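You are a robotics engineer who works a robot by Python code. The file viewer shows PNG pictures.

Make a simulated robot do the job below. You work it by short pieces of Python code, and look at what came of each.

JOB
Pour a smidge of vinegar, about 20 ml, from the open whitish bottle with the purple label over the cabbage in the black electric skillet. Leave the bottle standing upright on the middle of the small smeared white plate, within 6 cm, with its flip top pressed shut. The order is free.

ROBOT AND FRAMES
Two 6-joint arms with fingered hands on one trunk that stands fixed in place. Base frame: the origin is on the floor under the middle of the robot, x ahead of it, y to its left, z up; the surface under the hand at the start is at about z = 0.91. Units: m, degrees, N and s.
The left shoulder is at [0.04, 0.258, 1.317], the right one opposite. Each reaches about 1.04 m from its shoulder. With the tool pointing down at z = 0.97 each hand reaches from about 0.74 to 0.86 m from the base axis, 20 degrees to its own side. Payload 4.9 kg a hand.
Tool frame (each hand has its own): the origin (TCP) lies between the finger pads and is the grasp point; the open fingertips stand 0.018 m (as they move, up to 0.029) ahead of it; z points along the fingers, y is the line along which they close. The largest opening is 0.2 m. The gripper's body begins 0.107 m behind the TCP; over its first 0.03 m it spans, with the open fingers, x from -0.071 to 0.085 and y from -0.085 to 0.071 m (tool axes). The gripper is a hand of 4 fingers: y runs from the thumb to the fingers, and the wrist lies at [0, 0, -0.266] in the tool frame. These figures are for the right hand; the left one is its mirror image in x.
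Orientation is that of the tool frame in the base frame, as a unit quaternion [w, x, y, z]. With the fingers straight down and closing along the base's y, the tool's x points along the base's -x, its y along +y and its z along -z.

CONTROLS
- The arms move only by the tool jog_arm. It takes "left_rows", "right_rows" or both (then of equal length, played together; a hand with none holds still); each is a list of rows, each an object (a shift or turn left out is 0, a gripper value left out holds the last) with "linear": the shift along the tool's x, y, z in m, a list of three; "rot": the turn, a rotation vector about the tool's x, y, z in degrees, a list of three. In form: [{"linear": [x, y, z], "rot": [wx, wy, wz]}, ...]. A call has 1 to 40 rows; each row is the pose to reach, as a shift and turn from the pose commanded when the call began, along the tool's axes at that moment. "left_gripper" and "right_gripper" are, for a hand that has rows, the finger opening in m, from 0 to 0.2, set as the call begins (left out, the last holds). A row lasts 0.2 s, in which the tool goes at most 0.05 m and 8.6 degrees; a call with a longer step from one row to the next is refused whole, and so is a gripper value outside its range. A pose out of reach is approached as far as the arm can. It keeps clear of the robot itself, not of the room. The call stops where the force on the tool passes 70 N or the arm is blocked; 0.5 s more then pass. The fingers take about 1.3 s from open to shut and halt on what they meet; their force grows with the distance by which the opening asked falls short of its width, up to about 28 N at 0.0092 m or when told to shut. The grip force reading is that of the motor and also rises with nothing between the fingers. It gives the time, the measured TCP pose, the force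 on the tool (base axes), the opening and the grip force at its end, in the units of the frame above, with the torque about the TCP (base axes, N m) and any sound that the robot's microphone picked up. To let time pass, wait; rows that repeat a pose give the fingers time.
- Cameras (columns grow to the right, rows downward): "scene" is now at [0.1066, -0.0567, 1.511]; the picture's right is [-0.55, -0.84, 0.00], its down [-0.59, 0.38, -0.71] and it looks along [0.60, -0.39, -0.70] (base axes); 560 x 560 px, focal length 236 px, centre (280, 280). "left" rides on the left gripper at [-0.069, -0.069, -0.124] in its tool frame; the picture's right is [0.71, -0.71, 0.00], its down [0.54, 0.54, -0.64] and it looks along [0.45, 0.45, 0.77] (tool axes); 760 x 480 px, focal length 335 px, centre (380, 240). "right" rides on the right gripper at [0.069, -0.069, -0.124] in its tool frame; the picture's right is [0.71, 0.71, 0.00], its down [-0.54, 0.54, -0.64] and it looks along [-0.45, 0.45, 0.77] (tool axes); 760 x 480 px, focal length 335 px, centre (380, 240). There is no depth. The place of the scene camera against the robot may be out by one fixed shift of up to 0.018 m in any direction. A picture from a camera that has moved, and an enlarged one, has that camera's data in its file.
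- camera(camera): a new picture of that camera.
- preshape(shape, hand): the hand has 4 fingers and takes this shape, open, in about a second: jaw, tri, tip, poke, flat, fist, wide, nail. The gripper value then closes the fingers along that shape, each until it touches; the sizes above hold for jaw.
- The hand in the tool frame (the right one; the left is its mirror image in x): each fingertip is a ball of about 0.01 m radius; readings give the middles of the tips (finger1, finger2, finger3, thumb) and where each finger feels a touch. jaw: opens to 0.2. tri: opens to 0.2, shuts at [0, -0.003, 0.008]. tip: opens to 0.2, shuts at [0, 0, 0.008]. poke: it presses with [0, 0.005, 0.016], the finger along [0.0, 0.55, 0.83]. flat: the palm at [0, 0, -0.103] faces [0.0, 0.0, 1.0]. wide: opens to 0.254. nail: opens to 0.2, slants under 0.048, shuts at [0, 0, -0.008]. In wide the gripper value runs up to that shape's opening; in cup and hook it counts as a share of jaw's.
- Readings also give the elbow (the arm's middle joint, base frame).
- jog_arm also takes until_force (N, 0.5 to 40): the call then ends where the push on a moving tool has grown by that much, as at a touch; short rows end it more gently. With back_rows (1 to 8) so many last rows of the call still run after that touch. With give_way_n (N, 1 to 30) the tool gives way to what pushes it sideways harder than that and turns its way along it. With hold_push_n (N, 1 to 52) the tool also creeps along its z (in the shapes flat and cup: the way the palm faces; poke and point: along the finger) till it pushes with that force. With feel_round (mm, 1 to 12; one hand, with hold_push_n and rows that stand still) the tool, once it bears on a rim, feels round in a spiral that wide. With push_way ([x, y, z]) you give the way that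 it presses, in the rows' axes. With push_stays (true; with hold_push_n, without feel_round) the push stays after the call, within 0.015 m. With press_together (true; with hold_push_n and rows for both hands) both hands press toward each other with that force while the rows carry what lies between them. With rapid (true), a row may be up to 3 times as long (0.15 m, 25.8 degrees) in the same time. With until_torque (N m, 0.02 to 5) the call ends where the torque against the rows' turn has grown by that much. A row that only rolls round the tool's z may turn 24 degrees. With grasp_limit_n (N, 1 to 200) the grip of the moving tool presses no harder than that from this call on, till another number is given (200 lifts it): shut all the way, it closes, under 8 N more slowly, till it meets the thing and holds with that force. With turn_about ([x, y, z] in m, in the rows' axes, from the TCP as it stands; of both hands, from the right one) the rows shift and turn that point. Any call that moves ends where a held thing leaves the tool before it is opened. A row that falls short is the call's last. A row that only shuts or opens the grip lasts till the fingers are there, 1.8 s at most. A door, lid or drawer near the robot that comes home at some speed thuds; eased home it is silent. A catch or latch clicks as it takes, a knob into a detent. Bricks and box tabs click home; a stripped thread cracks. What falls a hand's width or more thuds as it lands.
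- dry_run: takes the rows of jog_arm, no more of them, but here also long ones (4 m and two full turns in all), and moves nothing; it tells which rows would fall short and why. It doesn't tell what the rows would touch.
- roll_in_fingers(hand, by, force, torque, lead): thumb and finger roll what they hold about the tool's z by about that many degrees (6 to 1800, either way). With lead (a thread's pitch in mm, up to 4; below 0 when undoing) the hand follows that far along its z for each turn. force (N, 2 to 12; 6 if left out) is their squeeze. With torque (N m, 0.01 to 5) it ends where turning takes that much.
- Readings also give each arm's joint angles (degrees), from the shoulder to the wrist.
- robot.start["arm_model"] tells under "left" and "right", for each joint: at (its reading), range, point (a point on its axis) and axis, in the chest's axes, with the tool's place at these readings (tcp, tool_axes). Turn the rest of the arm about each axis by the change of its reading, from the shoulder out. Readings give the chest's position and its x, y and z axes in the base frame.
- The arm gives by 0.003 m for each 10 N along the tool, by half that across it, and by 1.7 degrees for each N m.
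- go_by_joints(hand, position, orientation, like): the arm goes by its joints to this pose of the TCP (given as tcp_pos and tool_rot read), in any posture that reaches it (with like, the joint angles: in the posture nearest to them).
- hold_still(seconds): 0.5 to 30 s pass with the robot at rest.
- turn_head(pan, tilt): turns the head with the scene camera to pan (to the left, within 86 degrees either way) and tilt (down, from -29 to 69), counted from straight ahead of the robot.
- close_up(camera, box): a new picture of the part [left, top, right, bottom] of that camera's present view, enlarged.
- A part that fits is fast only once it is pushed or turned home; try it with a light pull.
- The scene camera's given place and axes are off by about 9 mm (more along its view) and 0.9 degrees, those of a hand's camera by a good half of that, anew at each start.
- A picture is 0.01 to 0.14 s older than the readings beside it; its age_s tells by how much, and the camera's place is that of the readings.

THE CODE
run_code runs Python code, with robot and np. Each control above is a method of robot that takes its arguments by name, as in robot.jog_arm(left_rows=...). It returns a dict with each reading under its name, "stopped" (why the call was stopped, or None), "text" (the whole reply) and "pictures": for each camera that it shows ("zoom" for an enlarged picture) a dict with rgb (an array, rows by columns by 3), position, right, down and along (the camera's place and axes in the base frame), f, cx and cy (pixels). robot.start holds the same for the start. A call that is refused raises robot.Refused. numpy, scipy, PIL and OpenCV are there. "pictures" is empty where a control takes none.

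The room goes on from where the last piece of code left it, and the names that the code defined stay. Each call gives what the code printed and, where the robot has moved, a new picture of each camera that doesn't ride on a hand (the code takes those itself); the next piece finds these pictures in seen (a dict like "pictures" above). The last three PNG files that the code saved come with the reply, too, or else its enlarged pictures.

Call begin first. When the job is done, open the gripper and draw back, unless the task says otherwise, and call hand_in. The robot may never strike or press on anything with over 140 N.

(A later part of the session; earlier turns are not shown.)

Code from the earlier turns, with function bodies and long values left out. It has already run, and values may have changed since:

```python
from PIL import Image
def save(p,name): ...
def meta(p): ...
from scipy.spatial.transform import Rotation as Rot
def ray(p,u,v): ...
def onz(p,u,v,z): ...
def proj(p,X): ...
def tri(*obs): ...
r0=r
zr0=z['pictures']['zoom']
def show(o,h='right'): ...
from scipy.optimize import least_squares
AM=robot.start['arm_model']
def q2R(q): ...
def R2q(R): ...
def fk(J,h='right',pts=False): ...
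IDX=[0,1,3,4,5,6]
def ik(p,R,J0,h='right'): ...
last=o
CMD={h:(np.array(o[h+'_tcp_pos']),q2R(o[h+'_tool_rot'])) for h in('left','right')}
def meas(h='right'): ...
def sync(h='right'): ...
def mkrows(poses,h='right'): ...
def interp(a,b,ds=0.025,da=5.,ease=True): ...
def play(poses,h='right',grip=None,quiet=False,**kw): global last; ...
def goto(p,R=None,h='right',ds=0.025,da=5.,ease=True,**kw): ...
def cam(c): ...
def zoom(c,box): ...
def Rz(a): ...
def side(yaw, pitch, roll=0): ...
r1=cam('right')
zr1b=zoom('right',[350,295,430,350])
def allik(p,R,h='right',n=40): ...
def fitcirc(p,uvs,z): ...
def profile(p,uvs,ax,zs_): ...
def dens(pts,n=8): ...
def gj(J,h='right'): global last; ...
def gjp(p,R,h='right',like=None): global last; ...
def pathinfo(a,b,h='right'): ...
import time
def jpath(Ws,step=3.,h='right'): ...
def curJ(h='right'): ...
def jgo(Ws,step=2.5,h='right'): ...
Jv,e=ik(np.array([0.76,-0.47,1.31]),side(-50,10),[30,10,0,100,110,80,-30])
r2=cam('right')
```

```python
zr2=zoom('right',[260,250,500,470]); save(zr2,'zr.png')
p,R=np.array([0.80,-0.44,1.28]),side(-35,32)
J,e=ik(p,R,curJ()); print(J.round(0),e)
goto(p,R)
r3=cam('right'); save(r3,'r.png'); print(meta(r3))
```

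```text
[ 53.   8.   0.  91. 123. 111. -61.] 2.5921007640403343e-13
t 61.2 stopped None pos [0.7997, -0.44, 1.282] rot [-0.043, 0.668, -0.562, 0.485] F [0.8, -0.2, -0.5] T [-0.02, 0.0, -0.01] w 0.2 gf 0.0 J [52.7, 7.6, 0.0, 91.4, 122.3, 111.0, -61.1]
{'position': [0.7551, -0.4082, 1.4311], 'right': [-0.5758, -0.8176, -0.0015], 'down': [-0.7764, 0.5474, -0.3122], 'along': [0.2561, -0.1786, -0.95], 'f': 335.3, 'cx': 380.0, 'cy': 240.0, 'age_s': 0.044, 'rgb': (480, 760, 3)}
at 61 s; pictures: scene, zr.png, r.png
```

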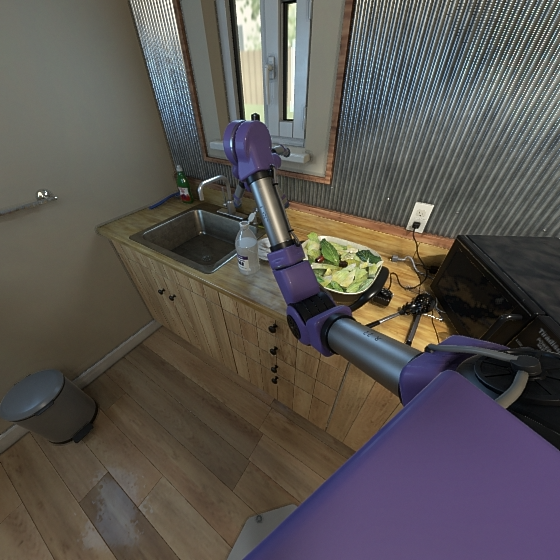

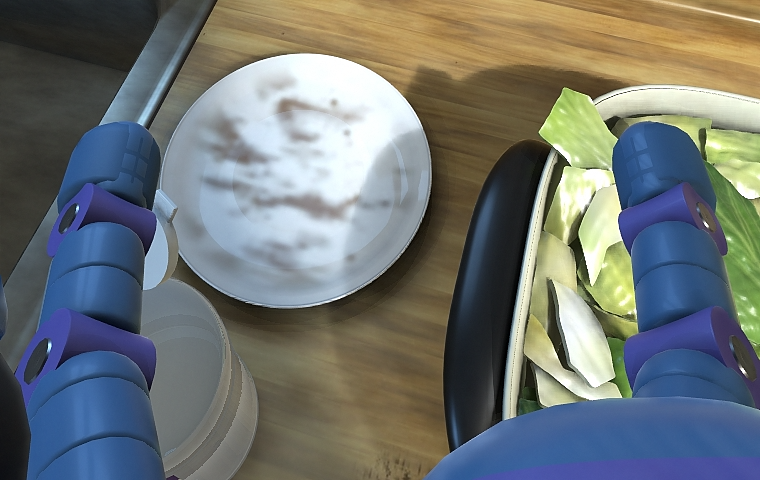

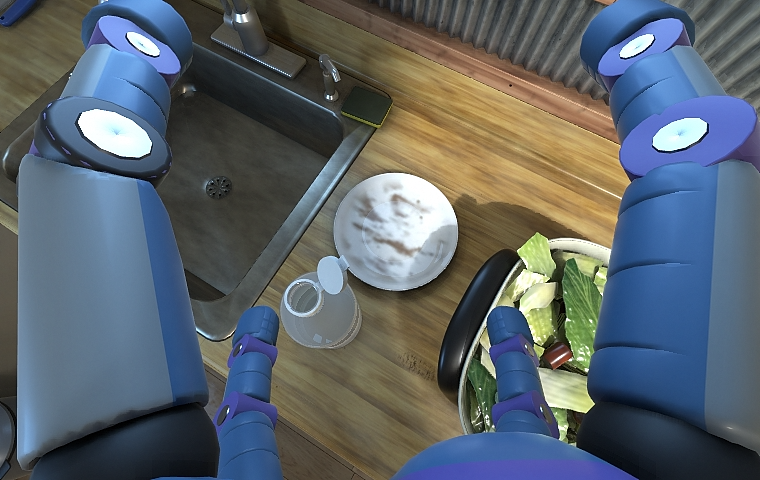

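```python
zr3=zoom('right',[265,240,385,360]); save(zr3,'zr.png'); print(meta(zr3))
zr3b=zoom('right',[320,160,560,420]); save(zr3b,'zr2.png'); print(meta(zr3b))
print('mouth',tri((r3,303,298),(zr0,399,388),(zr1b,432,280)))
for z in (0.92,0.93,0.94):
    print(z,'plate r2',fitcirc(zr2,[(305,53),(230,74),(180,125),(160,180),(200,277),(280,308),(360,288),(415,235),(432,170),(405,97),(360,64)],z),'r3',fitcirc(r3,[(397,173),(350,191),(333,232),(360,279),(396,291),(440,274),(458,232),(441,191)],z))
print('handle outer',[onz(r3,*uv,1.01)[:2].round(3) for uv in [(505,248),(482,268),(462,300),(445,340),(438,380),(445,400)]])
print('red',tri((r3,557,356),(r0,290,200),(r1,290,128)))
```

```text
{'position': [0.7551, -0.4082, 1.4311], 'right': [-0.5758, -0.8176, -0.0015], 'down': [-0.7764, 0.5474, -0.3122], 'along': [0.2561, -0.1786, -0.95], 'f': 1341.3, 'cx': 600.0, 'cy': 0.0, 'age_s': 0.044, 'rgb': (480, 760, 3)}
{'position': [0.7551, -0.4082, 1.4311], 'right': [-0.5758, -0.8176, -0.0015], 'down': [-0.7764, 0.5474, -0.3122], 'along': [0.2561, -0.1786, -0.95], 'f': 619.1, 'cx': 269.2, 'cy': 147.7, 'age_s': 0.044, 'rgb': (480, 760, 3)}
mouth (array([ 0.8317, -0.3784,  1.1303]), [0.0014, 0.0021, 0.001])
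0.92 plate r2 (array([ 0.8973, -0.5389]), np.float64(0.1012), np.float64(0.0012)) r3 (array([ 0.8946, -0.5367]), np.float64(0.1014), np.float64(0.0007))
0.93 plate r2 (array([ 0.8932, -0.5359]), np.float64(0.0992), np.float64(0.0011)) r3 (array([ 0.8918, -0.5342]), np.float64(0.0994), np.float64(0.0007))
0.94 plate r2 (array([ 0.8892, -0.533 ]), np.float64(0.0972), np.float64(0.0011)) r3 (array([ 0.8891, -0.5317]), np.float64(0.0975), np.float64(0.0007))
handle outer [array([ 0.765, -0.615]), array([ 0.762, -0.573]), array([ 0.745, -0.526]), array([ 0.72 , -0.478]), array([ 0.69 , -0.444]), array([ 0.669, -0.437])]
red (array([ 0.63  , -0.5768,  1.0111]), [0.0017, 0.0021, 0.0008])
at 61 s; pictures: zr.png, zr2.png
```

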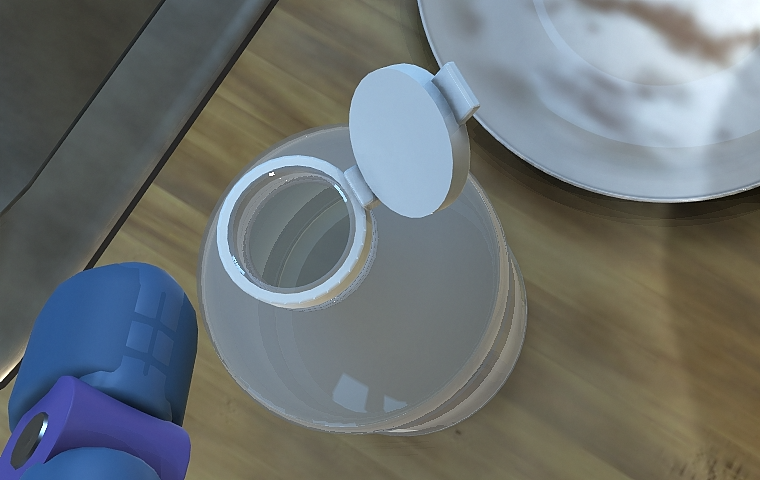

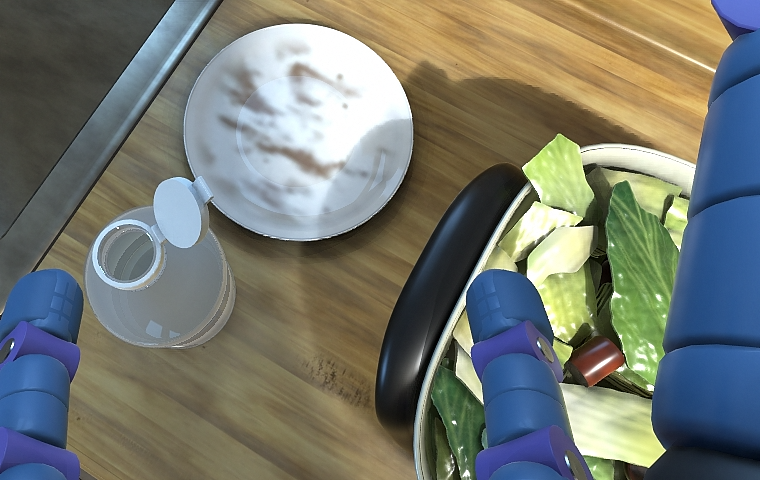

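```python
B=np.array([0.832,-0.378]); PL=np.array([0.891,-0.534])
Rg=side(-26,12); G=np.array([*B,1.004])-0.004*Rg[:,2]
pre=G-0.125*Rg[:,2]
ups=pre+np.array([-0.01,0,0.22])
for p in (ups,pre,G):
    J,e=ik(p,Rg,[20,0,0,90,100,60,-20]); print(p,J.round(0),round(e,4),fk(J,pts=True)[2][3].round(2))
d=robot.dry_run(right_rows=mkrows([(ups,Rg),(pre,Rg),(G,Rg)])); print(d['text'])
if d['text'].startswith('every row'):
    goto(ups,Rg,grip=0.168)
    goto(pre+[0,0,0.05],Rg)
    r4=cam('right'); save(r4,'r.png')
```

```text
[ 0.7086 -0.3227  1.2508] [ 25. -14.   0. 121. 121.  79. -59.] 0.0 [ 0.22 -0.17  1.  ]
[ 0.7186 -0.3227  1.0308] [  6. -10.   0. 108. 122.  49. -26.] 0.0 [ 0.11 -0.19  0.96]
[ 0.8285 -0.3763  1.0048] [ 21.   1.   0.  85. 125.  44. -14.] 0.0 [ 0.2  -0.26  0.98]
right hand would fall short: row 1, 2, 3 (row 1: the arm would meet the robot's body; short by 0.012 m and 2.0 degrees; another posture of the arm reaches the last pose)
right fingertips at the last pose, as now bent (base frame): [[0.816, -0.457, 1.08], [0.787, -0.443, 0.928], [0.855, -0.303, 0.928], [0.885, -0.317, 1.08]]
at 61 s; pictures: scene
```

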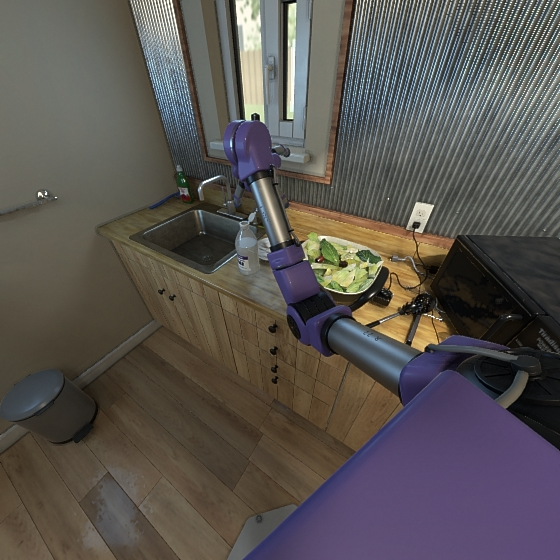

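```python
Rg=side(-22,12); G=np.array([*B,1.004])-0.004*Rg[:,2]
pre=G-0.11*Rg[:,2]
ups=pre+np.array([-0.01,-0.005,0.24])
for p in (ups,pre,G):
    J,e=ik(p,Rg,[20,0,0,90,100,60,-20]); print(p,J.round(0),round(e,4),fk(J,pts=True)[2][3].round(2))
d=robot.dry_run(right_rows=mkrows([(ups,Rg),(pre,Rg),(G,Rg)])); print(d['text'])
if d['text'].startswith('every row'):
    goto(ups,Rg,grip=0.168)
    goto(pre+[-0.005,0,0.08],Rg)
    r4=cam('right'); save(r4,'r.png')
```

```text
[ 0.7186 -0.3412  1.2677] [ 27.  -4.   0. 121. 130.  85. -60.] 0.0 [ 0.24 -0.23  1.  ]
[ 0.7286 -0.3362  1.0277] [  6.  -4.   0. 108. 132.  48. -28.] 0.0 [ 0.11 -0.23  0.95]
[ 0.8284 -0.3765  1.0048] [ 20.   3.   0.  87. 134.  42. -18.] 0.0 [ 0.2  -0.28  0.98]
every row is in reach
right fingertips at the last pose, as now bent (base frame): [[0.821, -0.458, 1.08], [0.792, -0.446, 0.928], [0.85, -0.302, 0.928], [0.88, -0.314, 1.08]]
t 63.2 stopped None pos [0.7173, -0.3423, 1.2683] rot [-0.128, 0.646, -0.428, 0.619] F [0.3, 0.1, 0.2] T [0.0, 0.01, 0.01] w 0.1663 gf 0.1 J [27.3, -4.0, 0.0, 121.2, 130.0, 84.9, -59.5]
t 65.6 stopped None pos [0.7232, -0.3364, 1.1076] rot [-0.127, 0.646, -0.429, 0.618] F [-0.3, 0.3, -0.1] T [0.0, 0.02, -0.01] w 0.1663 gf 0.0 J [10.5, -4.7, 0.0, 115.1, 133.5, 59.3, -40.1]
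at 66 s; pictures: scene, r.png
```

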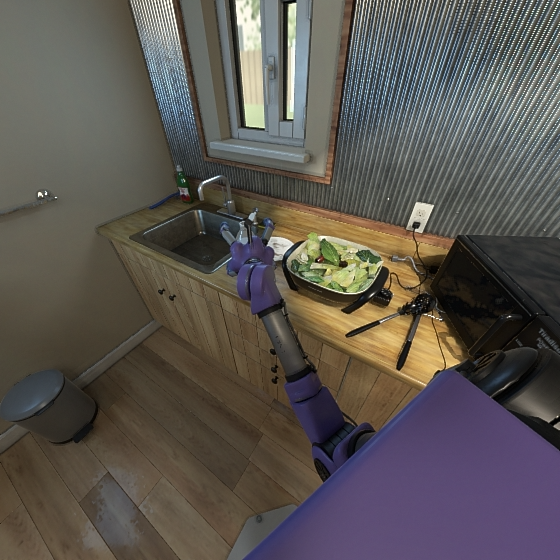

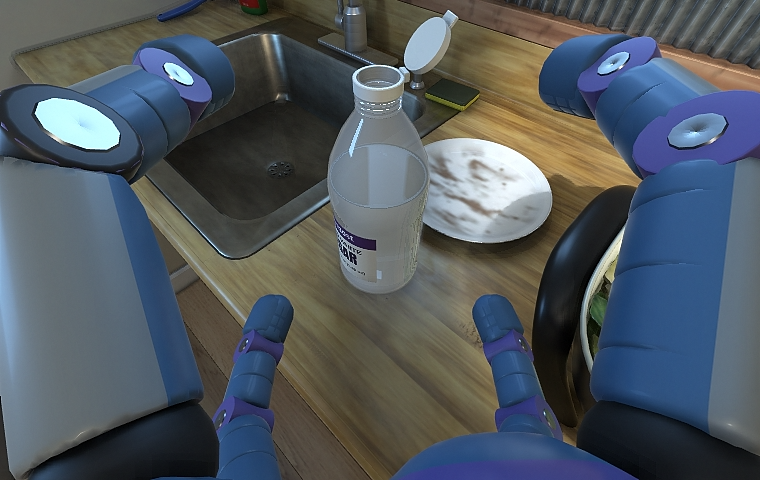

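```python
print(meta(r4))
zr4=zoom('right',[290,55,470,305]); save(zr4,'zr.png'); print(meta(zr4))
zr4b=zoom('right',[335,5,485,115]); save(zr4b,'zr2.png'); print(meta(zr4b))
zr4c=zoom('right',[315,130,445,220]); save(zr4c,'zr3.png'); print(meta(zr4c))
print('mouth',tri((r3,303,298),(r4,378,76),(zr1b,432,280)))
```

```text
{'position': [0.6313, -0.2997, 1.2293], 'right': [-0.3738, -0.9275, -0.004], 'down': [-0.7272, 0.2957, -0.6194], 'along': [0.5757, -0.2287, -0.7851], 'f': 335.3, 'cx': 380.0, 'cy': 240.0, 'age_s': 0.048, 'rgb': (480, 760, 3)}
{'position': [0.6313, -0.2997, 1.2293], 'right': [-0.3738, -0.9275, -0.004], 'down': [-0.7272, 0.2957, -0.6194], 'along': [0.5757, -0.2287, -0.7851], 'f': 643.8, 'cx': 380.0, 'cy': 355.2, 'age_s': 0.048, 'rgb': (480, 760, 3)}
{'position': [0.6313, -0.2997, 1.2293], 'right': [-0.3738, -0.9275, -0.004], 'down': [-0.7272, 0.2957, -0.6194], 'along': [0.5757, -0.2287, -0.7851], 'f': 1463.3, 'cx': 249.1, 'cy': 1025.5, 'age_s': 0.048, 'rgb': (480, 760, 3)}
{'position': [0.6313, -0.2997, 1.2293], 'right': [-0.3738, -0.9275, -0.004], 'down': [-0.7272, 0.2957, -0.6194], 'along': [0.5757, -0.2287, -0.7851], 'f': 1788.4, 'cx': 380.0, 'cy': 586.7, 'age_s': 0.048, 'rgb': (480, 760, 3)}
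mouth (array([ 0.8318, -0.3774,  1.1283]), [0.0006, 0.0024, 0.0022])
at 66 s; pictures: zr.png, zr2.png, zr3.png
```

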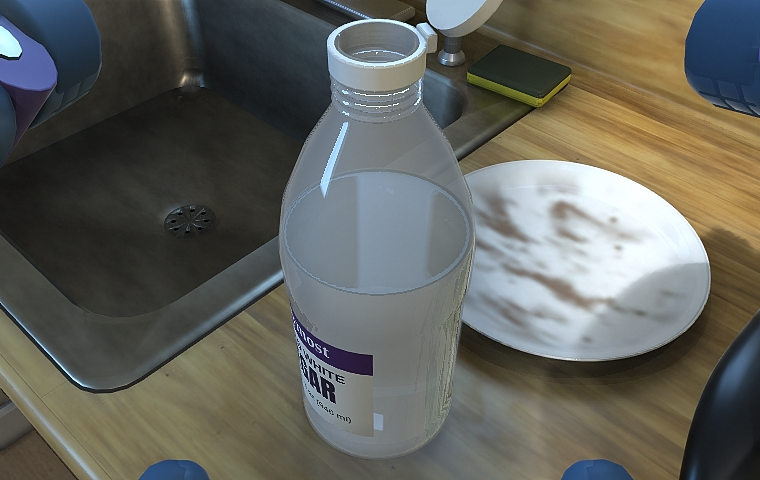

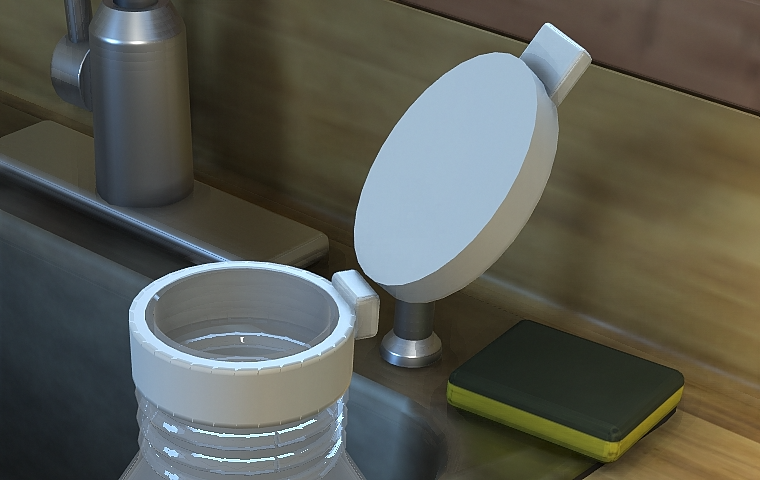

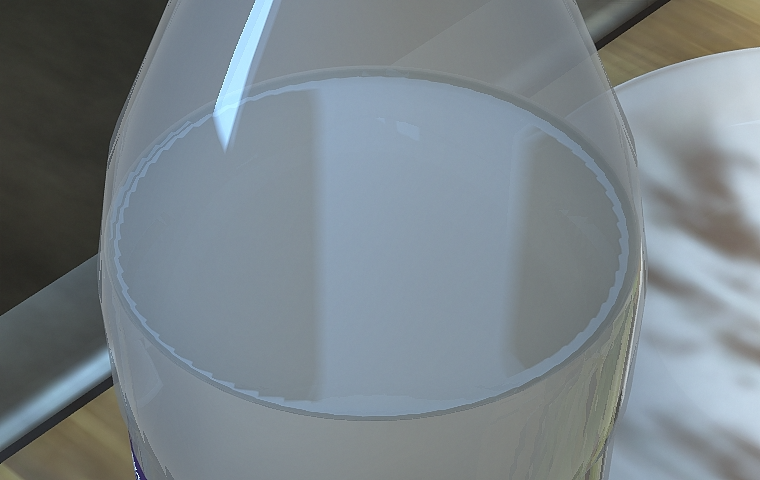

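```python
mo=[(129,315),(150,283),(200,265),(245,261),(300,268),(340,290),(355,320),(335,350),(290,367),(240,372),(180,364),(140,340)]
mi=[(146,315),(170,284),(240,269),(310,281),(339,318),(310,349),(243,362),(175,349)]
for z in (1.126,1.128,1.130): print('mouth',z,fitcirc(zr4b,mo,z),fitcirc(zr4b,mi,z))
print('r3 mouth',fitcirc(zr3,[(217,235),(240,180),(300,155),(345,175),(367,225),(345,280),(290,305),(240,285)],1.128))
lv=[(113,245),(140,165),(215,108),(375,75),(500,103),(590,163),(629,245),(600,322),(500,393),(370,416),(250,396),(150,328)]
for z in (1.044,1.046,1.048,1.05): print('level',z,fitcirc(zr4c,lv,z))
bs=[(305,410),(318,435),(345,453),(378,459),(410,454),(438,435),(450,410)]
for z in (0.91,0.914,0.918): print('base',z,fitcirc(zr4,bs,z))
ax4=fitcirc(zr4b,mo,1.128)[0]
L=dens([(332,103),(318,122),(303,148),(290,180),(281,212),(279,245),(283,275),(292,315),(298,360),(304,405)]); Rr=dens([(423,103),(437,122),(452,148),(465,180),(474,212),(476,245),(472,275),(464,315),(457,360),(451,405)])
zz=np.arange(0.92,1.115,0.01)
print([(round(z,2),round((a+b)/2,4)) for z,a,b in zip(zz,profile(zr4,L,ax4,zz),profile(zr4,Rr,ax4,zz))])
print('tab',tri((zr4b,569,38),(zr3,466,84),(zr1b,143,403)),'hinge',tri((zr4b,357,283),(zr3,361,186),(zr1b,331,262)),'lid face centre',tri((zr4b,447,168),(zr3,401,141),(zr1b,259,327)))
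```

```text
mouth 1.126 (array([ 0.8301, -0.3783]), np.float64(0.0167), np.float64(0.0004)) (array([ 0.8302, -0.3784]), np.float64(0.0141), np.float64(0.0002))
mouth 1.128 (array([ 0.8262, -0.3767]), np.float64(0.0163), np.float64(0.0004)) (array([ 0.8263, -0.3769]), np.float64(0.0138), np.float64(0.0002))
mouth 1.13 (array([ 0.8224, -0.3752]), np.float64(0.016), np.float64(0.0004)) (array([ 0.8225, -0.3754]), np.float64(0.0136), np.float64(0.0002))
r3 mouth (array([ 0.8324, -0.3773]), np.float64(0.0168), np.float64(0.0003))
level 1.044 (array([ 0.8337, -0.3786]), np.float64(0.04), np.float64(0.001))
level 1.046 (array([ 0.8315, -0.3777]), np.float64(0.0395), np.float64(0.001))
level 1.048 (array([ 0.8293, -0.3769]), np.float64(0.0391), np.float64(0.0009))
level 1.05 (array([ 0.8271, -0.376 ]), np.float64(0.0387), np.float64(0.0009))
base 0.91 (array([ 0.8381, -0.3804]), np.float64(0.0445), np.float64(0.0004))
base 0.914 (array([ 0.8355, -0.3793]), np.float64(0.044), np.float64(0.0004))
base 0.918 (array([ 0.8329, -0.3783]), np.float64(0.0434), np.float64(0.0004))
[(np.float64(0.92), np.float64(0.0431)), (np.float64(0.93), np.float64(0.042)), (np.float64(0.94), np.float64(0.0418)), (np.float64(0.95), np.float64(0.0416)), (np.float64(0.96), np.float64(0.0415)), (np.float64(0.97), np.float64(0.0413)), (np.float64(0.98), np.float64(0.0413)), (np.float64(0.99), np.float64(0.0412)), (np.float64(1.0), np.float64(0.0411)), (np.float64(1.01), np.float64(0.0412)), (np.float64(1.02), np.float64(0.0416)), (np.float64(1.03), np.float64(0.042)), (np.float64(1.04), np.float64(0.0418)), (np.float64(1.05), np.float64(0.0409)), (np.float64(1.06), np.float64(0.0389)), (np.float64(1.07), np.float64(0.0355)), (np.float64(1.08), np.float64(0.0312)), (np.float64(1.09), np.float64(0.026)), (np.float64(1.1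), np.float64(0.0197)), (np.float64(1.11), np.float64(0.0166))]
tab (array([ 0.8305, -0.426 ,  1.1588]), [0.0037, 0.0009, 0.0043]) hinge (array([ 0.8312, -0.3956,  1.129 ]), [0.0023, 0.0005, 0.002]) lid face centre (array([ 0.8308, -0.4083,  1.1435]), [0.0029, 0.0004, 0.0026])
at 66 s; pictures: none, as the robot has not moved
```

```python
goto(pre,Rg,ds=0.015)
r5=cam('right'); save(r5,'r5.png')
goto(G-0.04*Rg[:,2],Rg,ds=0.008,until_force=4)
r6=cam('right'); save(r6,'r.png')
print(proj(r6,[*B,1.046]),proj(r6,[*B,0.915]))
```

```text
t 67.7 stopped None pos [0.7295, -0.3375, 1.0285] rot [-0.127, 0.646, -0.429, 0.618] F [0.1, 0.2, -0.7] T [0.01, 0.0, -0.01] w 0.1663 gf 0.1 J [6.0, -3.7, 0.0, 108.2, 131.7, 47.9, -28.0]
t 71.5 stopped None pos [0.7921, -0.3618, 1.0153] rot [-0.128, 0.647, -0.428, 0.618] F [0.4, 0.0, -0.9] T [0.03, -0.02, 0.0] w 0.1663 gf 0.2 J [14.5, 1.0, 0.0, 95.3, 133.1, 44.5, -21.6]
[381.5113 117.7913] [381.8569 269.6419]
at 72 s; pictures: scene, r5.png, r.png
```

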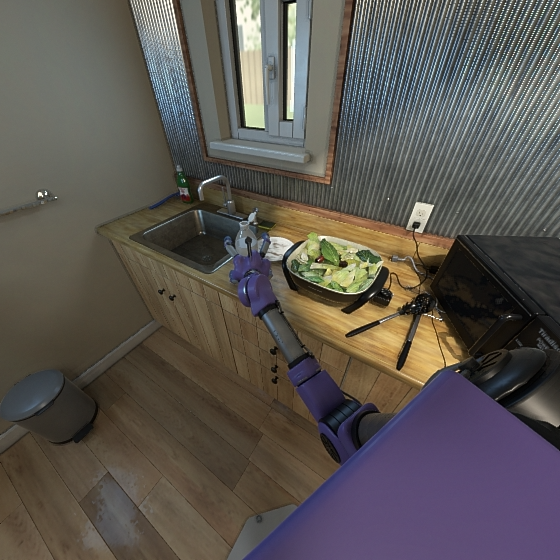

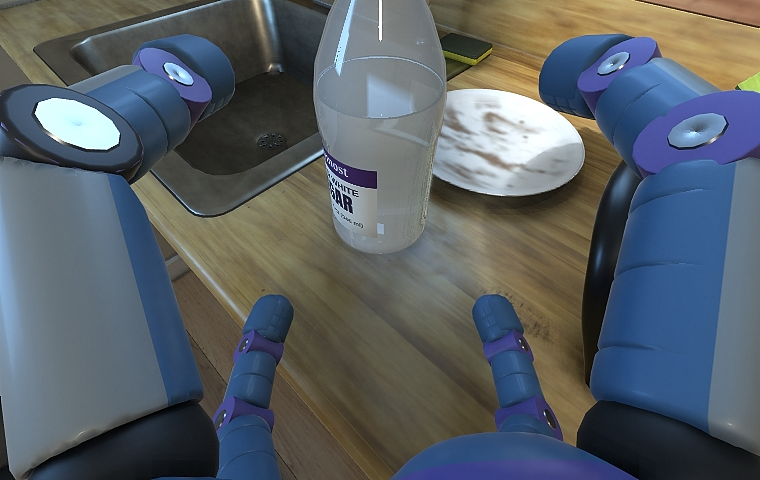

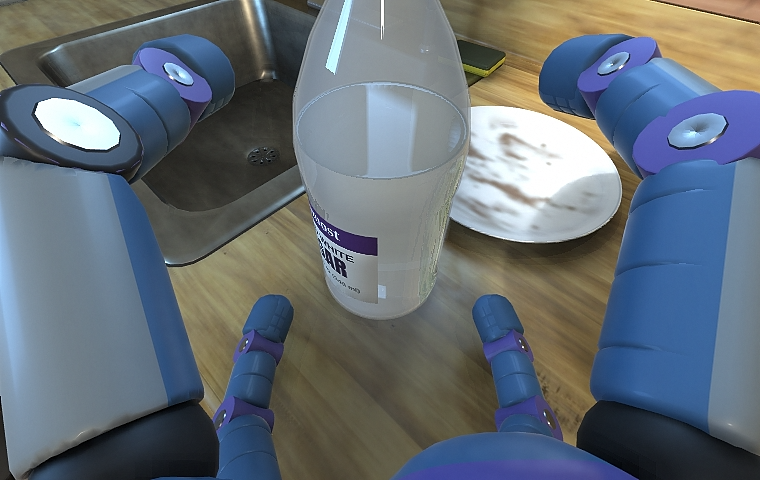

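```python
goto(G,Rg,ds=0.008,until_force=4)
o=robot.hold_still(seconds=20); print('tare',o['right_mean force']); tare=np.array(o['right_mean force'])
r7=cam('right'); save(r7,'r7.png')
play([CMD['right']]*3,grip=0.142); print(last['text'])
r8=cam('right'); save(r8,'r.png')
```

```text
t 73.8 stopped None pos [0.8279, -0.3778, 1.0061] rot [-0.127, 0.646, -0.429, 0.618] F [0.6, 0.0, 0.5] T [0.0, 0.01, -0.04] w 0.1663 gf 0.1 J [19.7, 2.9, 0.0, 87.0, 133.6, 41.4, -17.8]
tare [-0.03, -0.01, 0.03]
t 95.5 stopped None pos [0.8277, -0.3775, 1.0058] rot [-0.127, 0.646, -0.429, 0.618] F [0.1, 0.5, 0.7] T [0.02, -0.01, -0.02] w 0.1408 gf 0.1 J [19.6, 2.9, 0.0, 87.0, 133.5, 41.4, -17.8]
t: 95.5
left_tcp_pos: [0.3281, 0.3628, 1.2839]
left_tool_rot: [0.0, 0.0, 1.0, 0.0]
left_wrist_force: [-0.1, -0.3, 0.1]
left_mean force: [0.02, -0.15, 0.06]
left_wrist_torque: [0.06, -0.02, 0.0]
left_gripper_width: 0.1998
left_gripper_force: 0.1
left_shape: jaw
left_fingertips: [[-0.1099, -0.0008, 0.0082], [-0.0003, 0.11, 0.0079], [0.1101, -0.0005, 0.0076], [-0.001, -0.1101, 0.0084]]
left_joint angles: [24.0, 132.0, 0.0, 130.1, -75.0, 102.8, -93.3]
left_elbow: [-0.0348, 0.5332, 1.5586]
right_tcp_pos: [0.8277, -0.3775, 1.0058]
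right_tool_rot: [-0.127, 0.646, -0.429, 0.618]
right_wrist_force: [0.1, 0.5, 0.7]
right_mean force: [-0.09, 0.16, -0.06]
right_wrist_torque: [0.02, -0.01, -0.02]
right_gripper_width: 0.1408
right_gripper_force: 0.1
right_shape: jaw
right_fingertips: [[0.0803, 0.0001, 0.0083], [-0.0011, 0.0814, 0.0084], [-0.0809, 0.0003, 0.0086], [0.0001, -0.0793, 0.008]]
right_joint angles: [19.6, 2.9, 0.0, 87.0, 133.5, 41.4, -17.8]
right_elbow: [0.1954, -0.2746, 0.9773]
right joints allow a turn about the tool's z of: [190.0, -150.0]
chest position: [-0.0004, 0.0009, 1.3175]
chest axes: [[1.0, 0.0, 0.0], [0.0, 1.0, 0.0], [0.0, 0.0, 1.0]]
head pan, tilt: [-33.3, 39.9]
at 96 s; pictures: scene, r7.png, r.png
```

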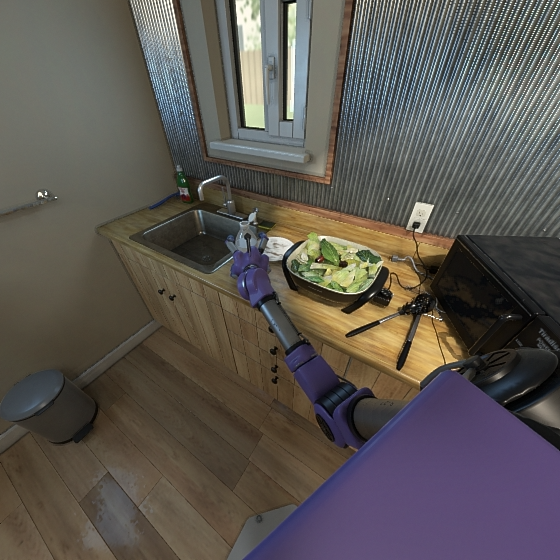

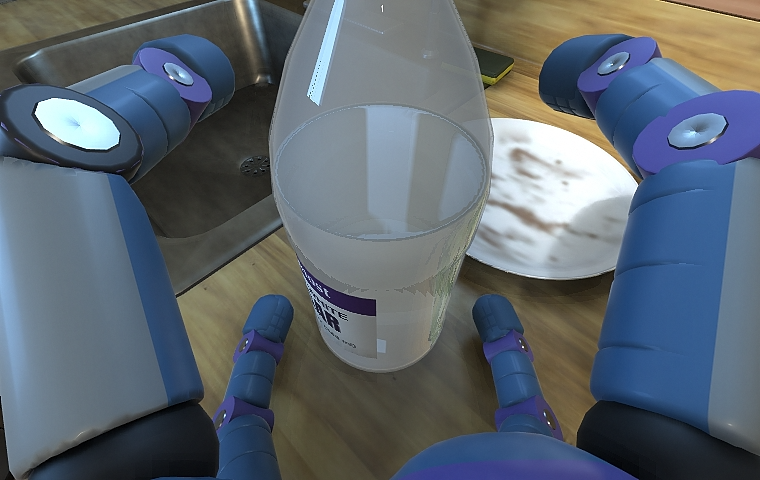

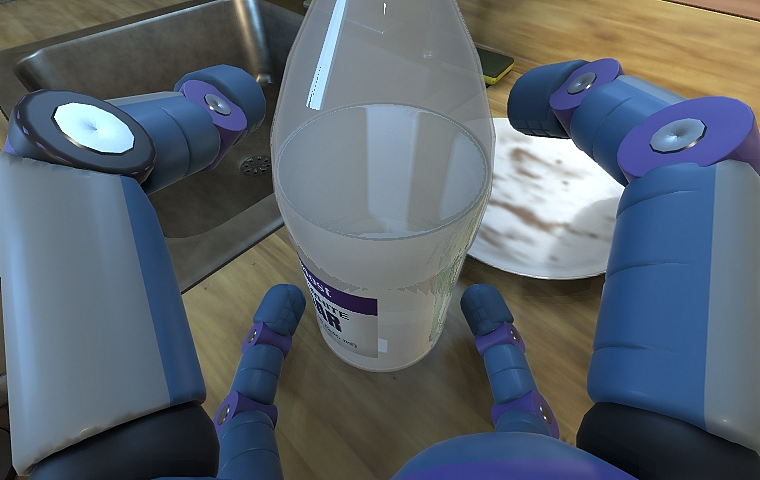

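```python
G=G-0.003*Rg[:,2]-np.array([0,0,0.003])
goto(G,Rg,ds=0.003)
def fing():
    for l in last['text'].split('\n'):
        if l.startswith('right') and any(k in l for k in('finger','touch','grip','mean','force','torque')) or 'sound' in l or 'heard' in l: print('  ',l)
play([CMD['right']]*4,grip=0.10,grasp_limit_n=6); fing()
r9=cam('right'); save(r9,'r9.png')
```

```text
t 96.2 stopped None pos [0.8254, -0.3756, 1.0038] rot [-0.128, 0.647, -0.428, 0.618] F [-1.1, -0.9, 0.2] T [0.02, -0.02, 0.0] w 0.1409 gf 0.0 J [19.1, 2.8, 0.0, 87.6, 133.4, 41.4, -17.8]
t 97.8 stopped None pos [0.8245, -0.3755, 1.0039] rot [-0.129, 0.647, -0.429, 0.618] F [0.2, 0.0, 0.6] T [0.07, -0.01, 0.08] w 0.1169 gf 5.8 J [19.1, 2.8, 0.0, 87.5, 133.6, 41.2, -17.8]
   right_wrist_force: [0.2, 0.0, 0.6]
   right_mean force: [0.36, 0.37, 0.64]
   right_wrist_torque: [0.07, -0.01, 0.08]
   right_gripper_width: 0.1169
   right_gripper_force: 5.8
   right_fingertips: [[0.0673, -0.0001, 0.0086], [0.0012, 0.0659, 0.0075], [-0.067, -0.0014, 0.0081], [-0.0004, -0.07, 0.008]]
   right_touch: [[0.0617, -0.0033, 0.006], [-0.0039, 0.0603, 0.0093], [-0.0615, 0.004, 0.0103], [0.004, -0.0623, 0.0086]]
at 98 s; pictures: scene, r9.png
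```

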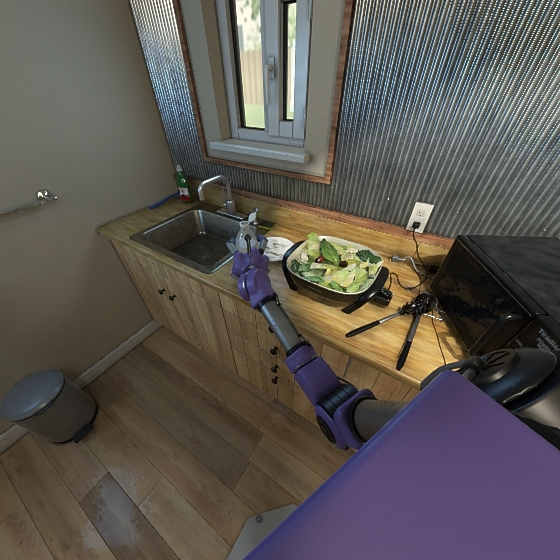

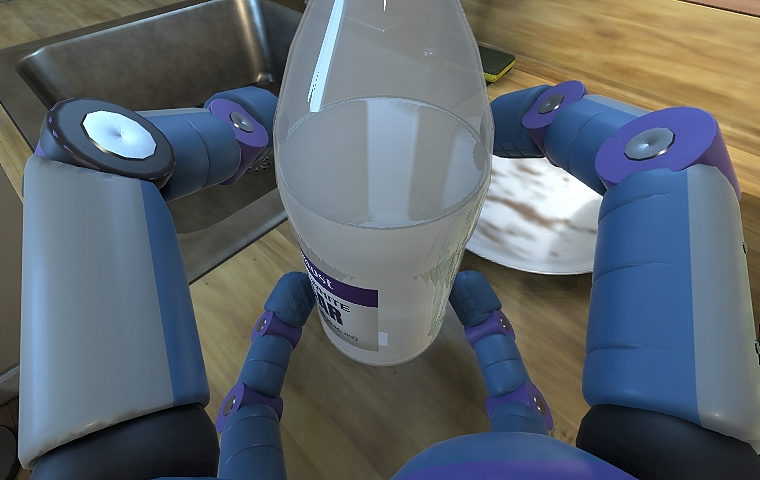

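```python
play([CMD['right']]*4,grip=0.09,grasp_limit_n=24); fing()
r10=cam('right'); save(r10,'r10.png')
goto(G+[0,0,0.015],Rg,ds=0.003); last=robot.hold_still(seconds=2); fing()
r11=cam('right'); save(r11,'r11.png')
```

```text
t 99.1 stopped None pos [0.8248, -0.3758, 1.0044] rot [-0.127, 0.648, -0.429, 0.617] F [1.9, -0.2, 2.6] T [-0.01, 0.18, 0.04] w 0.1095 gf 23.8 J [19.3, 2.8, 0.0, 87.5, 133.7, 41.7, -18.4]
   right_wrist_force: [1.9, -0.2, 2.6]
   right_mean force: [1.56, -0.01, 2.62]
   right_wrist_torque: [-0.01, 0.18, 0.04]
   right_gripper_width: 0.1095
   right_gripper_force: 23.8
   right_fingertips: [[0.0629, 0.0012, 0.0072], [0.0027, 0.0602, 0.006], [-0.0634, -0.0019, 0.0072], [0.0007, -0.0662, 0.0084]]
   right_touch: [[0.0583, -0.0028, 0.0064], [-0.002, 0.0562, 0.0076], [-0.058, 0.0023, 0.0091], [0.0041, -0.0604, 0.0069]]
t 101.0 stopped None pos [0.8267, -0.3755, 1.0178] rot [-0.126, 0.648, -0.429, 0.617] F [0.5, -0.6, -7.3] T [0.05, 0.04, 0.01] w 0.1087 gf 23.5 J [19.8, 2.7, 0.0, 88.7, 134.4, 43.3, -20.5]
   right_wrist_force: [0.3, -0.1, -6.8]
   right_mean force: [-0.11, -0.19, -7.56]
   right_wrist_torque: [0.04, 0.06, -0.01]
   right_gripper_width: 0.1087
   right_gripper_force: 24.5
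   right_fingertips: [[0.0618, 0.0017, 0.0072], [0.0015, 0.0607, 0.0069], [-0.0635, -0.0011, 0.0075], [0.0003, -0.0646, 0.0081]]
   right_touch: [[0.0564, -0.0007, 0.0061], [-0.0029, 0.0567, 0.0085], [-0.0591, 0.0028, 0.0097], [0.004, -0.0593, 0.0077]]
at 103 s; pictures: scene, r10.png, r11.png
```

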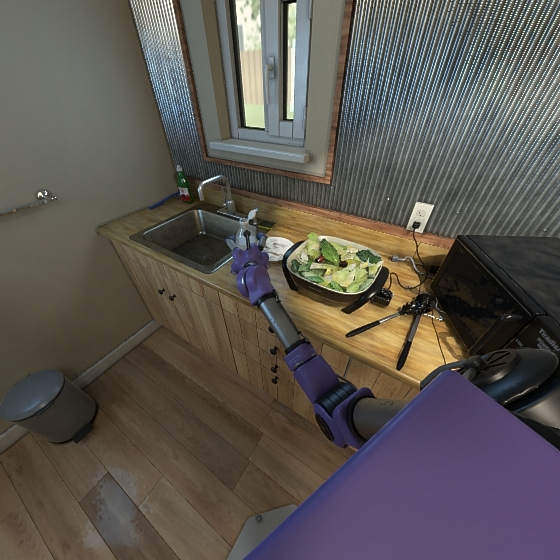

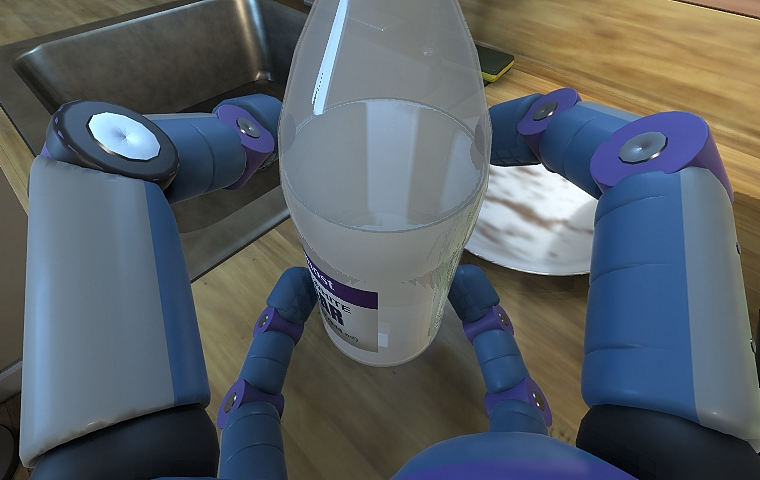

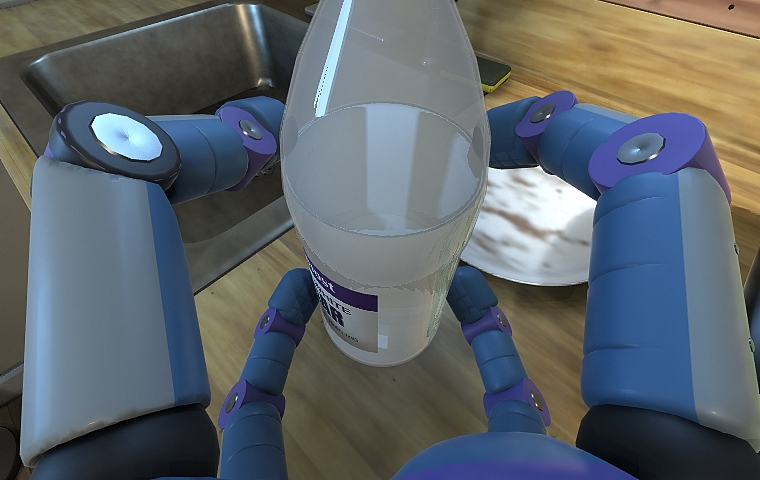

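```python
def weigh(n=2,s=30):
    global last
    v=[]
    for i in range(n):
        last=robot.hold_still(seconds=s); v.append(last['right_mean force'])
    v=np.array(v); print('weights',v[:,2],'mean',v.mean(0)); return v
t0=time.time(); w0=weigh(3); print(time.time()-t0); fing()
r12=cam('right'); save(r12,'r12.png')
d=np.abs(r12['rgb'].astype(int)-r11['rgb'].astype(int)).sum(2); Image.fromarray(np.clip(d*2,0,255).astype(np.uint8)).save('d.png')
```

```text
weights [-7.51 -7.48 -7.57] mean [-0.02  0.02 -7.52]
149.20816254615784
   right_wrist_force: [0.1, 0.3, -7.6]
   right_mean force: [-0.03, 0.0, -7.57]
   right_wrist_torque: [0.03, 0.1, 0.0]
   right_gripper_width: 0.1086
   right_gripper_force: 24.3
   right_fingertips: [[0.0633, 0.0028, 0.008], [0.0011, 0.0623, 0.008], [-0.064, -0.001, 0.0085], [-0.0005, -0.0643, 0.0069]]
   right_touch: [[0.0573, -0.002, 0.0065], [-0.0046, 0.0575, 0.008], [-0.0589, 0.0036, 0.0094], [0.004, -0.0592, 0.0071]]
at 193 s; pictures: scene, r12.png, d.png
```

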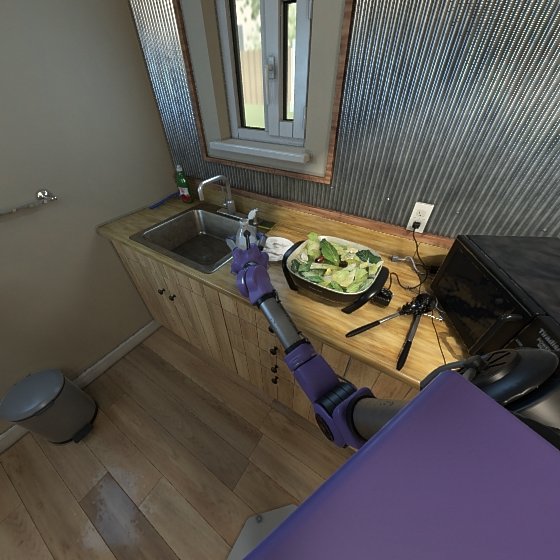

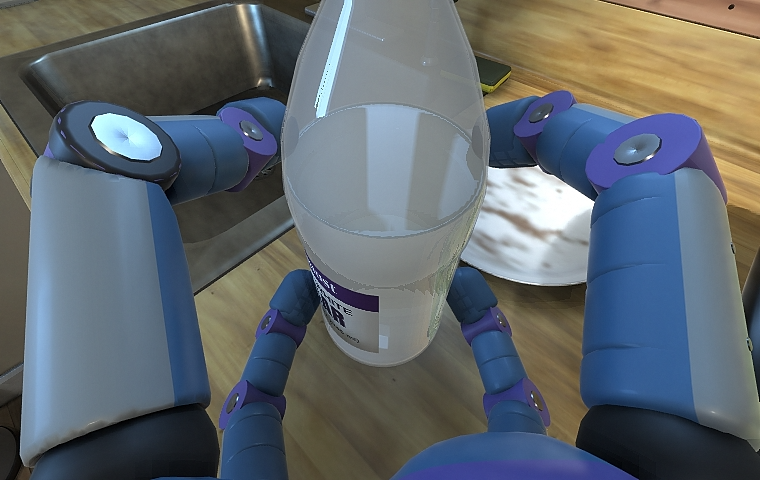

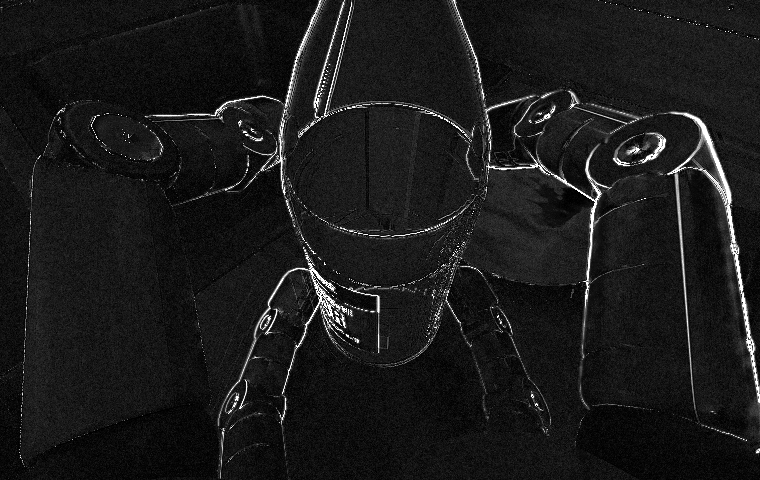

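```python
zr12=zoom('right',[270,85,500,250]); save(zr12,'zr12.png')
# inner profile, h measured down from mouth
hz=np.array([0.913,0.92,0.93,1.0,1.03,1.04,1.05,1.06,1.07,1.08,1.09,1.10,1.107,1.128])-1.128
hr=np.array([0.038,0.042,0.0415,0.0408,0.0415,0.0413,0.0403,0.0383,0.035,0.0307,0.0255,0.0192,0.0138,0.0138])
hh=np.linspace(hz[0],0,900); rr=np.interp(hh,hz,hr); dh=hh[1]-hh[0]
def vol(th,head=0.):
    t=np.radians(th); c=np.clip((0.0138+(hh*np.cos(t)-head)/np.sin(t))/rr,-1,1)
    return (rr**2*(np.arccos(c)-c*np.sqrt(1-c*c))).sum()*dh*1e6
V0=(np.pi*rr**2)[hh<-0.081].sum()*dh*1e6; print('V0',V0,'full',(np.pi*rr**2).sum()*dh*1e6)
print([(t,round(vol(t))) for t in range(56,80,2)])
pT,RT=np.array([0.8248,-0.3758,1.0044]),Rg
mouth_t=RT.T@(np.array([0.834,-0.379,1.126])-pT); u_t=RT.T@np.array([0,0,1.]); print(mouth_t,u_t)
def Rpour(yaw,th,spin=0.):
    a=np.array([np.cos(np.radians(yaw)),np.sin(np.radians(yaw)),0])
    return Rot.from_rotvec(-np.radians(th)*a).as_matrix()@side(yaw-spin,12)
def ppose(m,yaw,th,spin=0.):
    R=Rpour(yaw,th,spin); return np.array(m)-R@mouth_t,R
for yaw in (-45,-55,-65,-75):
  for spin in (0,-12,12):
    p,R=ppose((0.615,-0.60,1.16),yaw,68,spin); J,e=ik(p,R,[0,40,0,110,120,100,-70]); P=fk(J,pts=True)[2]
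    print(yaw,spin,p.round(3),'z',R[:,2].round(2),'u',(R@u_t).round(2),J.round(0),round(e,4),'elbow',P[3].round(2),'wrist',P[5].round(2))
```

```text
V0 713.4659732465254 full 912.706998102022
[(56, 885), (58, 878), (60, 869), (62, 858), (64, 846), (66, 831), (68, 812), (70, 790), (72, 763), (74, 728), (76, 683), (78, 628)]
[ 0.0852 -0.0859 -0.0158] [ 0.6917 -0.6917 -0.2079]
-45 0 [ 0.528 -0.673  1.115] z [ 0.56 -0.83 -0.08] u [0.66 0.66 0.37] [-28.  90.   0. 121. 134. 108. -35.] 0.0026 elbow [ 0.07 -0.63  1.3 ] wrist [ 0.38 -0.45  1.13]
-45 -12 [ 0.528 -0.674  1.117] z [ 0.59 -0.76 -0.27] u [0.66 0.66 0.37] [-21.  90.   0. 121. 150. 102. -41.] 0.0303 elbow [ 0.07 -0.63  1.31] wrist [ 0.4  -0.45  1.18]
-45 12 [ 0.529 -0.673  1.113] z [ 0.49 -0.87  0.11] u [0.66 0.66 0.37] [-14.  53.   0. 115. 105.  97. -51.] 0.0 elbow [ 0.02 -0.56  1.09] wrist [ 0.4  -0.44  1.08]
-55 0 [ 0.517 -0.657  1.115] z [ 0.4  -0.91 -0.08] u [0.76 0.53 0.37] [ -8.  51.   0. 120. 111. 110. -70.] 0.0 elbow [ 0.04 -0.55  1.08] wrist [ 0.41 -0.41  1.14]
-55 -12 [ 0.516 -0.657  1.117] z [ 0.45 -0.85 -0.27] u [0.76 0.53 0.37] [-18.  86.   0. 125. 145. 115. -49.] 0.0 elbow [ 0.06 -0.63  1.28] wrist [ 0.4  -0.43  1.19]
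-55 12 [ 0.518 -0.656  1.113] z [ 0.33 -0.94  0.11] u [0.76 0.53 0.37] [ -5.  38.   0. 113.  92. 101. -64.] 0.0 elbow [ 0.04 -0.48  1.02] wrist [ 0.43 -0.41  1.08]
-65 0 [ 0.509 -0.639  1.115] z [ 0.24 -0.97 -0.08] u [0.84 0.39 0.37] [  1.  34.   0. 117.  93. 114. -84.] 0.0 elbow [ 0.08 -0.46  1.01] wrist [ 0.45 -0.38  1.14]
-65 -12 [ 0.508 -0.64   1.117] z [ 0.3  -0.92 -0.27] u [0.84 0.39 0.37] [  0.  46.   0. 122. 109. 126. -89.] 0.0 elbow [ 0.07 -0.53  1.06] wrist [ 0.43 -0.4   1.19]
-65 12 [ 0.509 -0.639  1.113] z [ 0.16 -0.98  0.11] u [0.84 0.39 0.37] [  2.  26.   0. 109.  78. 106. -73.] 0.0 elbow [ 0.08 -0.42  0.98] wrist [ 0.47 -0.38  1.08]
-75 0 [ 0.503 -0.62   1.115] z [ 0.07 -0.99 -0.08] u [0.9  0.24 0.37] [  8.  22.   0. 111.  76. 119. -91.] 0.0 elbow [ 0.12 -0.4   0.98] wrist [ 0.49 -0.36  1.14]
-75 -12 [ 0.503 -0.62   1.117] z [ 0.14 -0.95 -0.27] u [0.9  0.24 0.37] [   9.   30.    0.  117.   87.  131. -102.] 0.0 elbow [ 0.12 -0.44  1.  ] wrist [ 0.47 -0.37  1.19]
-75 12 [ 0.504 -0.62   1.113] z [-0.01 -0.99  0.11] u [0.9  0.24 0.37] [  9.  18.   0. 103.  65. 113. -79.] 0.0 elbow [ 0.12 -0.37  0.97] wrist [ 0.51 -0.36  1.08]
at 193 s; pictures: zr12.png
```

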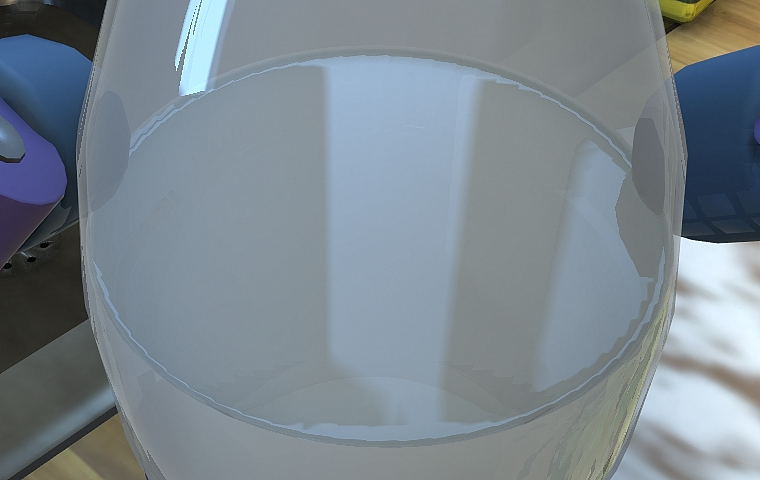

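```python
M=np.array([0.615,-0.60,1.16])
def camL(J):
    p,R=fk(J,'left'); return p+R@np.array([-0.069,-0.069,-0.124]),R@np.array([.45,.45,.77]),R@np.array([.71,-.71,0])
JL=curJ('left'); rg=np.array(AM['left']['range'])[IDX]; rg[:,0]+=6; rg[:,1]-=4
def cost(x):
    J=np.zeros(7);J[IDX]=x; c,a,r_=camL(J); d=M-[0,0,.04]-c; d/=np.linalg.norm(d)
    return np.r_[(c-np.array([0.66,0.1,1.22]))*[1,1,2],3*(a/np.linalg.norm(a)-d),0.0003*(x-JL[IDX])]
s=least_squares(cost,JL[IDX],bounds=(rg[:,0],rg[:,1]),x_scale=50.); JLv=np.zeros(7); JLv[IDX]=s.x
print(JLv.round(0),camL(JLv),pathinfo(JL,JLv,'left'))
Js=jpath([JL,JLv],3.5); print(len(Js)); 
for J in Js[::4]: print(J.round(0),fk(J,'left')[0].round(2))
print(robot.dry_run(left_rows=mkrows([fk(J,'left') for J in Js[:40]],'left'))['text'])
```

```text
[-29. 143.   0. 132. -56. -57.  59.] (array([0.5659, 0.3015, 1.2271]), array([ 0.0508, -0.9907, -0.1177]), array([ 0.0524, -0.1157,  0.996 ])) {'end': [0.58, 0.15, 1.21], 'dev': np.float64(0.087), 'sink': np.float64(0.017), 'zmin': np.float64(1.192), 'zdir': [0.67, -0.73, -0.12]}
46
[ 23. 132.   0. 130. -75.  99. -90.] [0.34 0.36 1.28]
[ 18. 133.   0. 130. -73.  85. -77.] [0.39 0.36 1.26]
[ 14. 134.   0. 130. -71.  72. -63.] [0.43 0.35 1.24]
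[  9. 135.   0. 131. -70.  58. -50.] [0.47 0.33 1.22]
[  4. 136.   0. 131. -68.  44. -37.] [0.51 0.31 1.21]
[ -0. 137.   0. 131. -67.  30. -24.] [0.54 0.29 1.2 ]
[ -5. 138.   0. 131. -65.  16. -10.] [0.56 0.26 1.2 ]
[ -9. 139.   0. 131. -63.   2.   3.] [0.58 0.24 1.19]
[-14. 140.   0. 131. -62. -12.  16.] [0.59 0.21 1.19]
[-19. 141.   0. 131. -60. -26.  29.] [0.59 0.19 1.19]
[-23. 142.   0. 132. -58. -40.  43.] [0.59 0.17 1.2 ]
[-28. 143.   0. 132. -57. -54.  56.] [0.58 0.15 1.21]
every row is in reach
left fingertips at the last pose, as now bent (base frame): [[0.653, 0.251, 1.149], [0.541, 0.153, 1.102], [0.543, 0.085, 1.242], [0.654, 0.183, 1.289]]
at 193 s; pictures: scene
```

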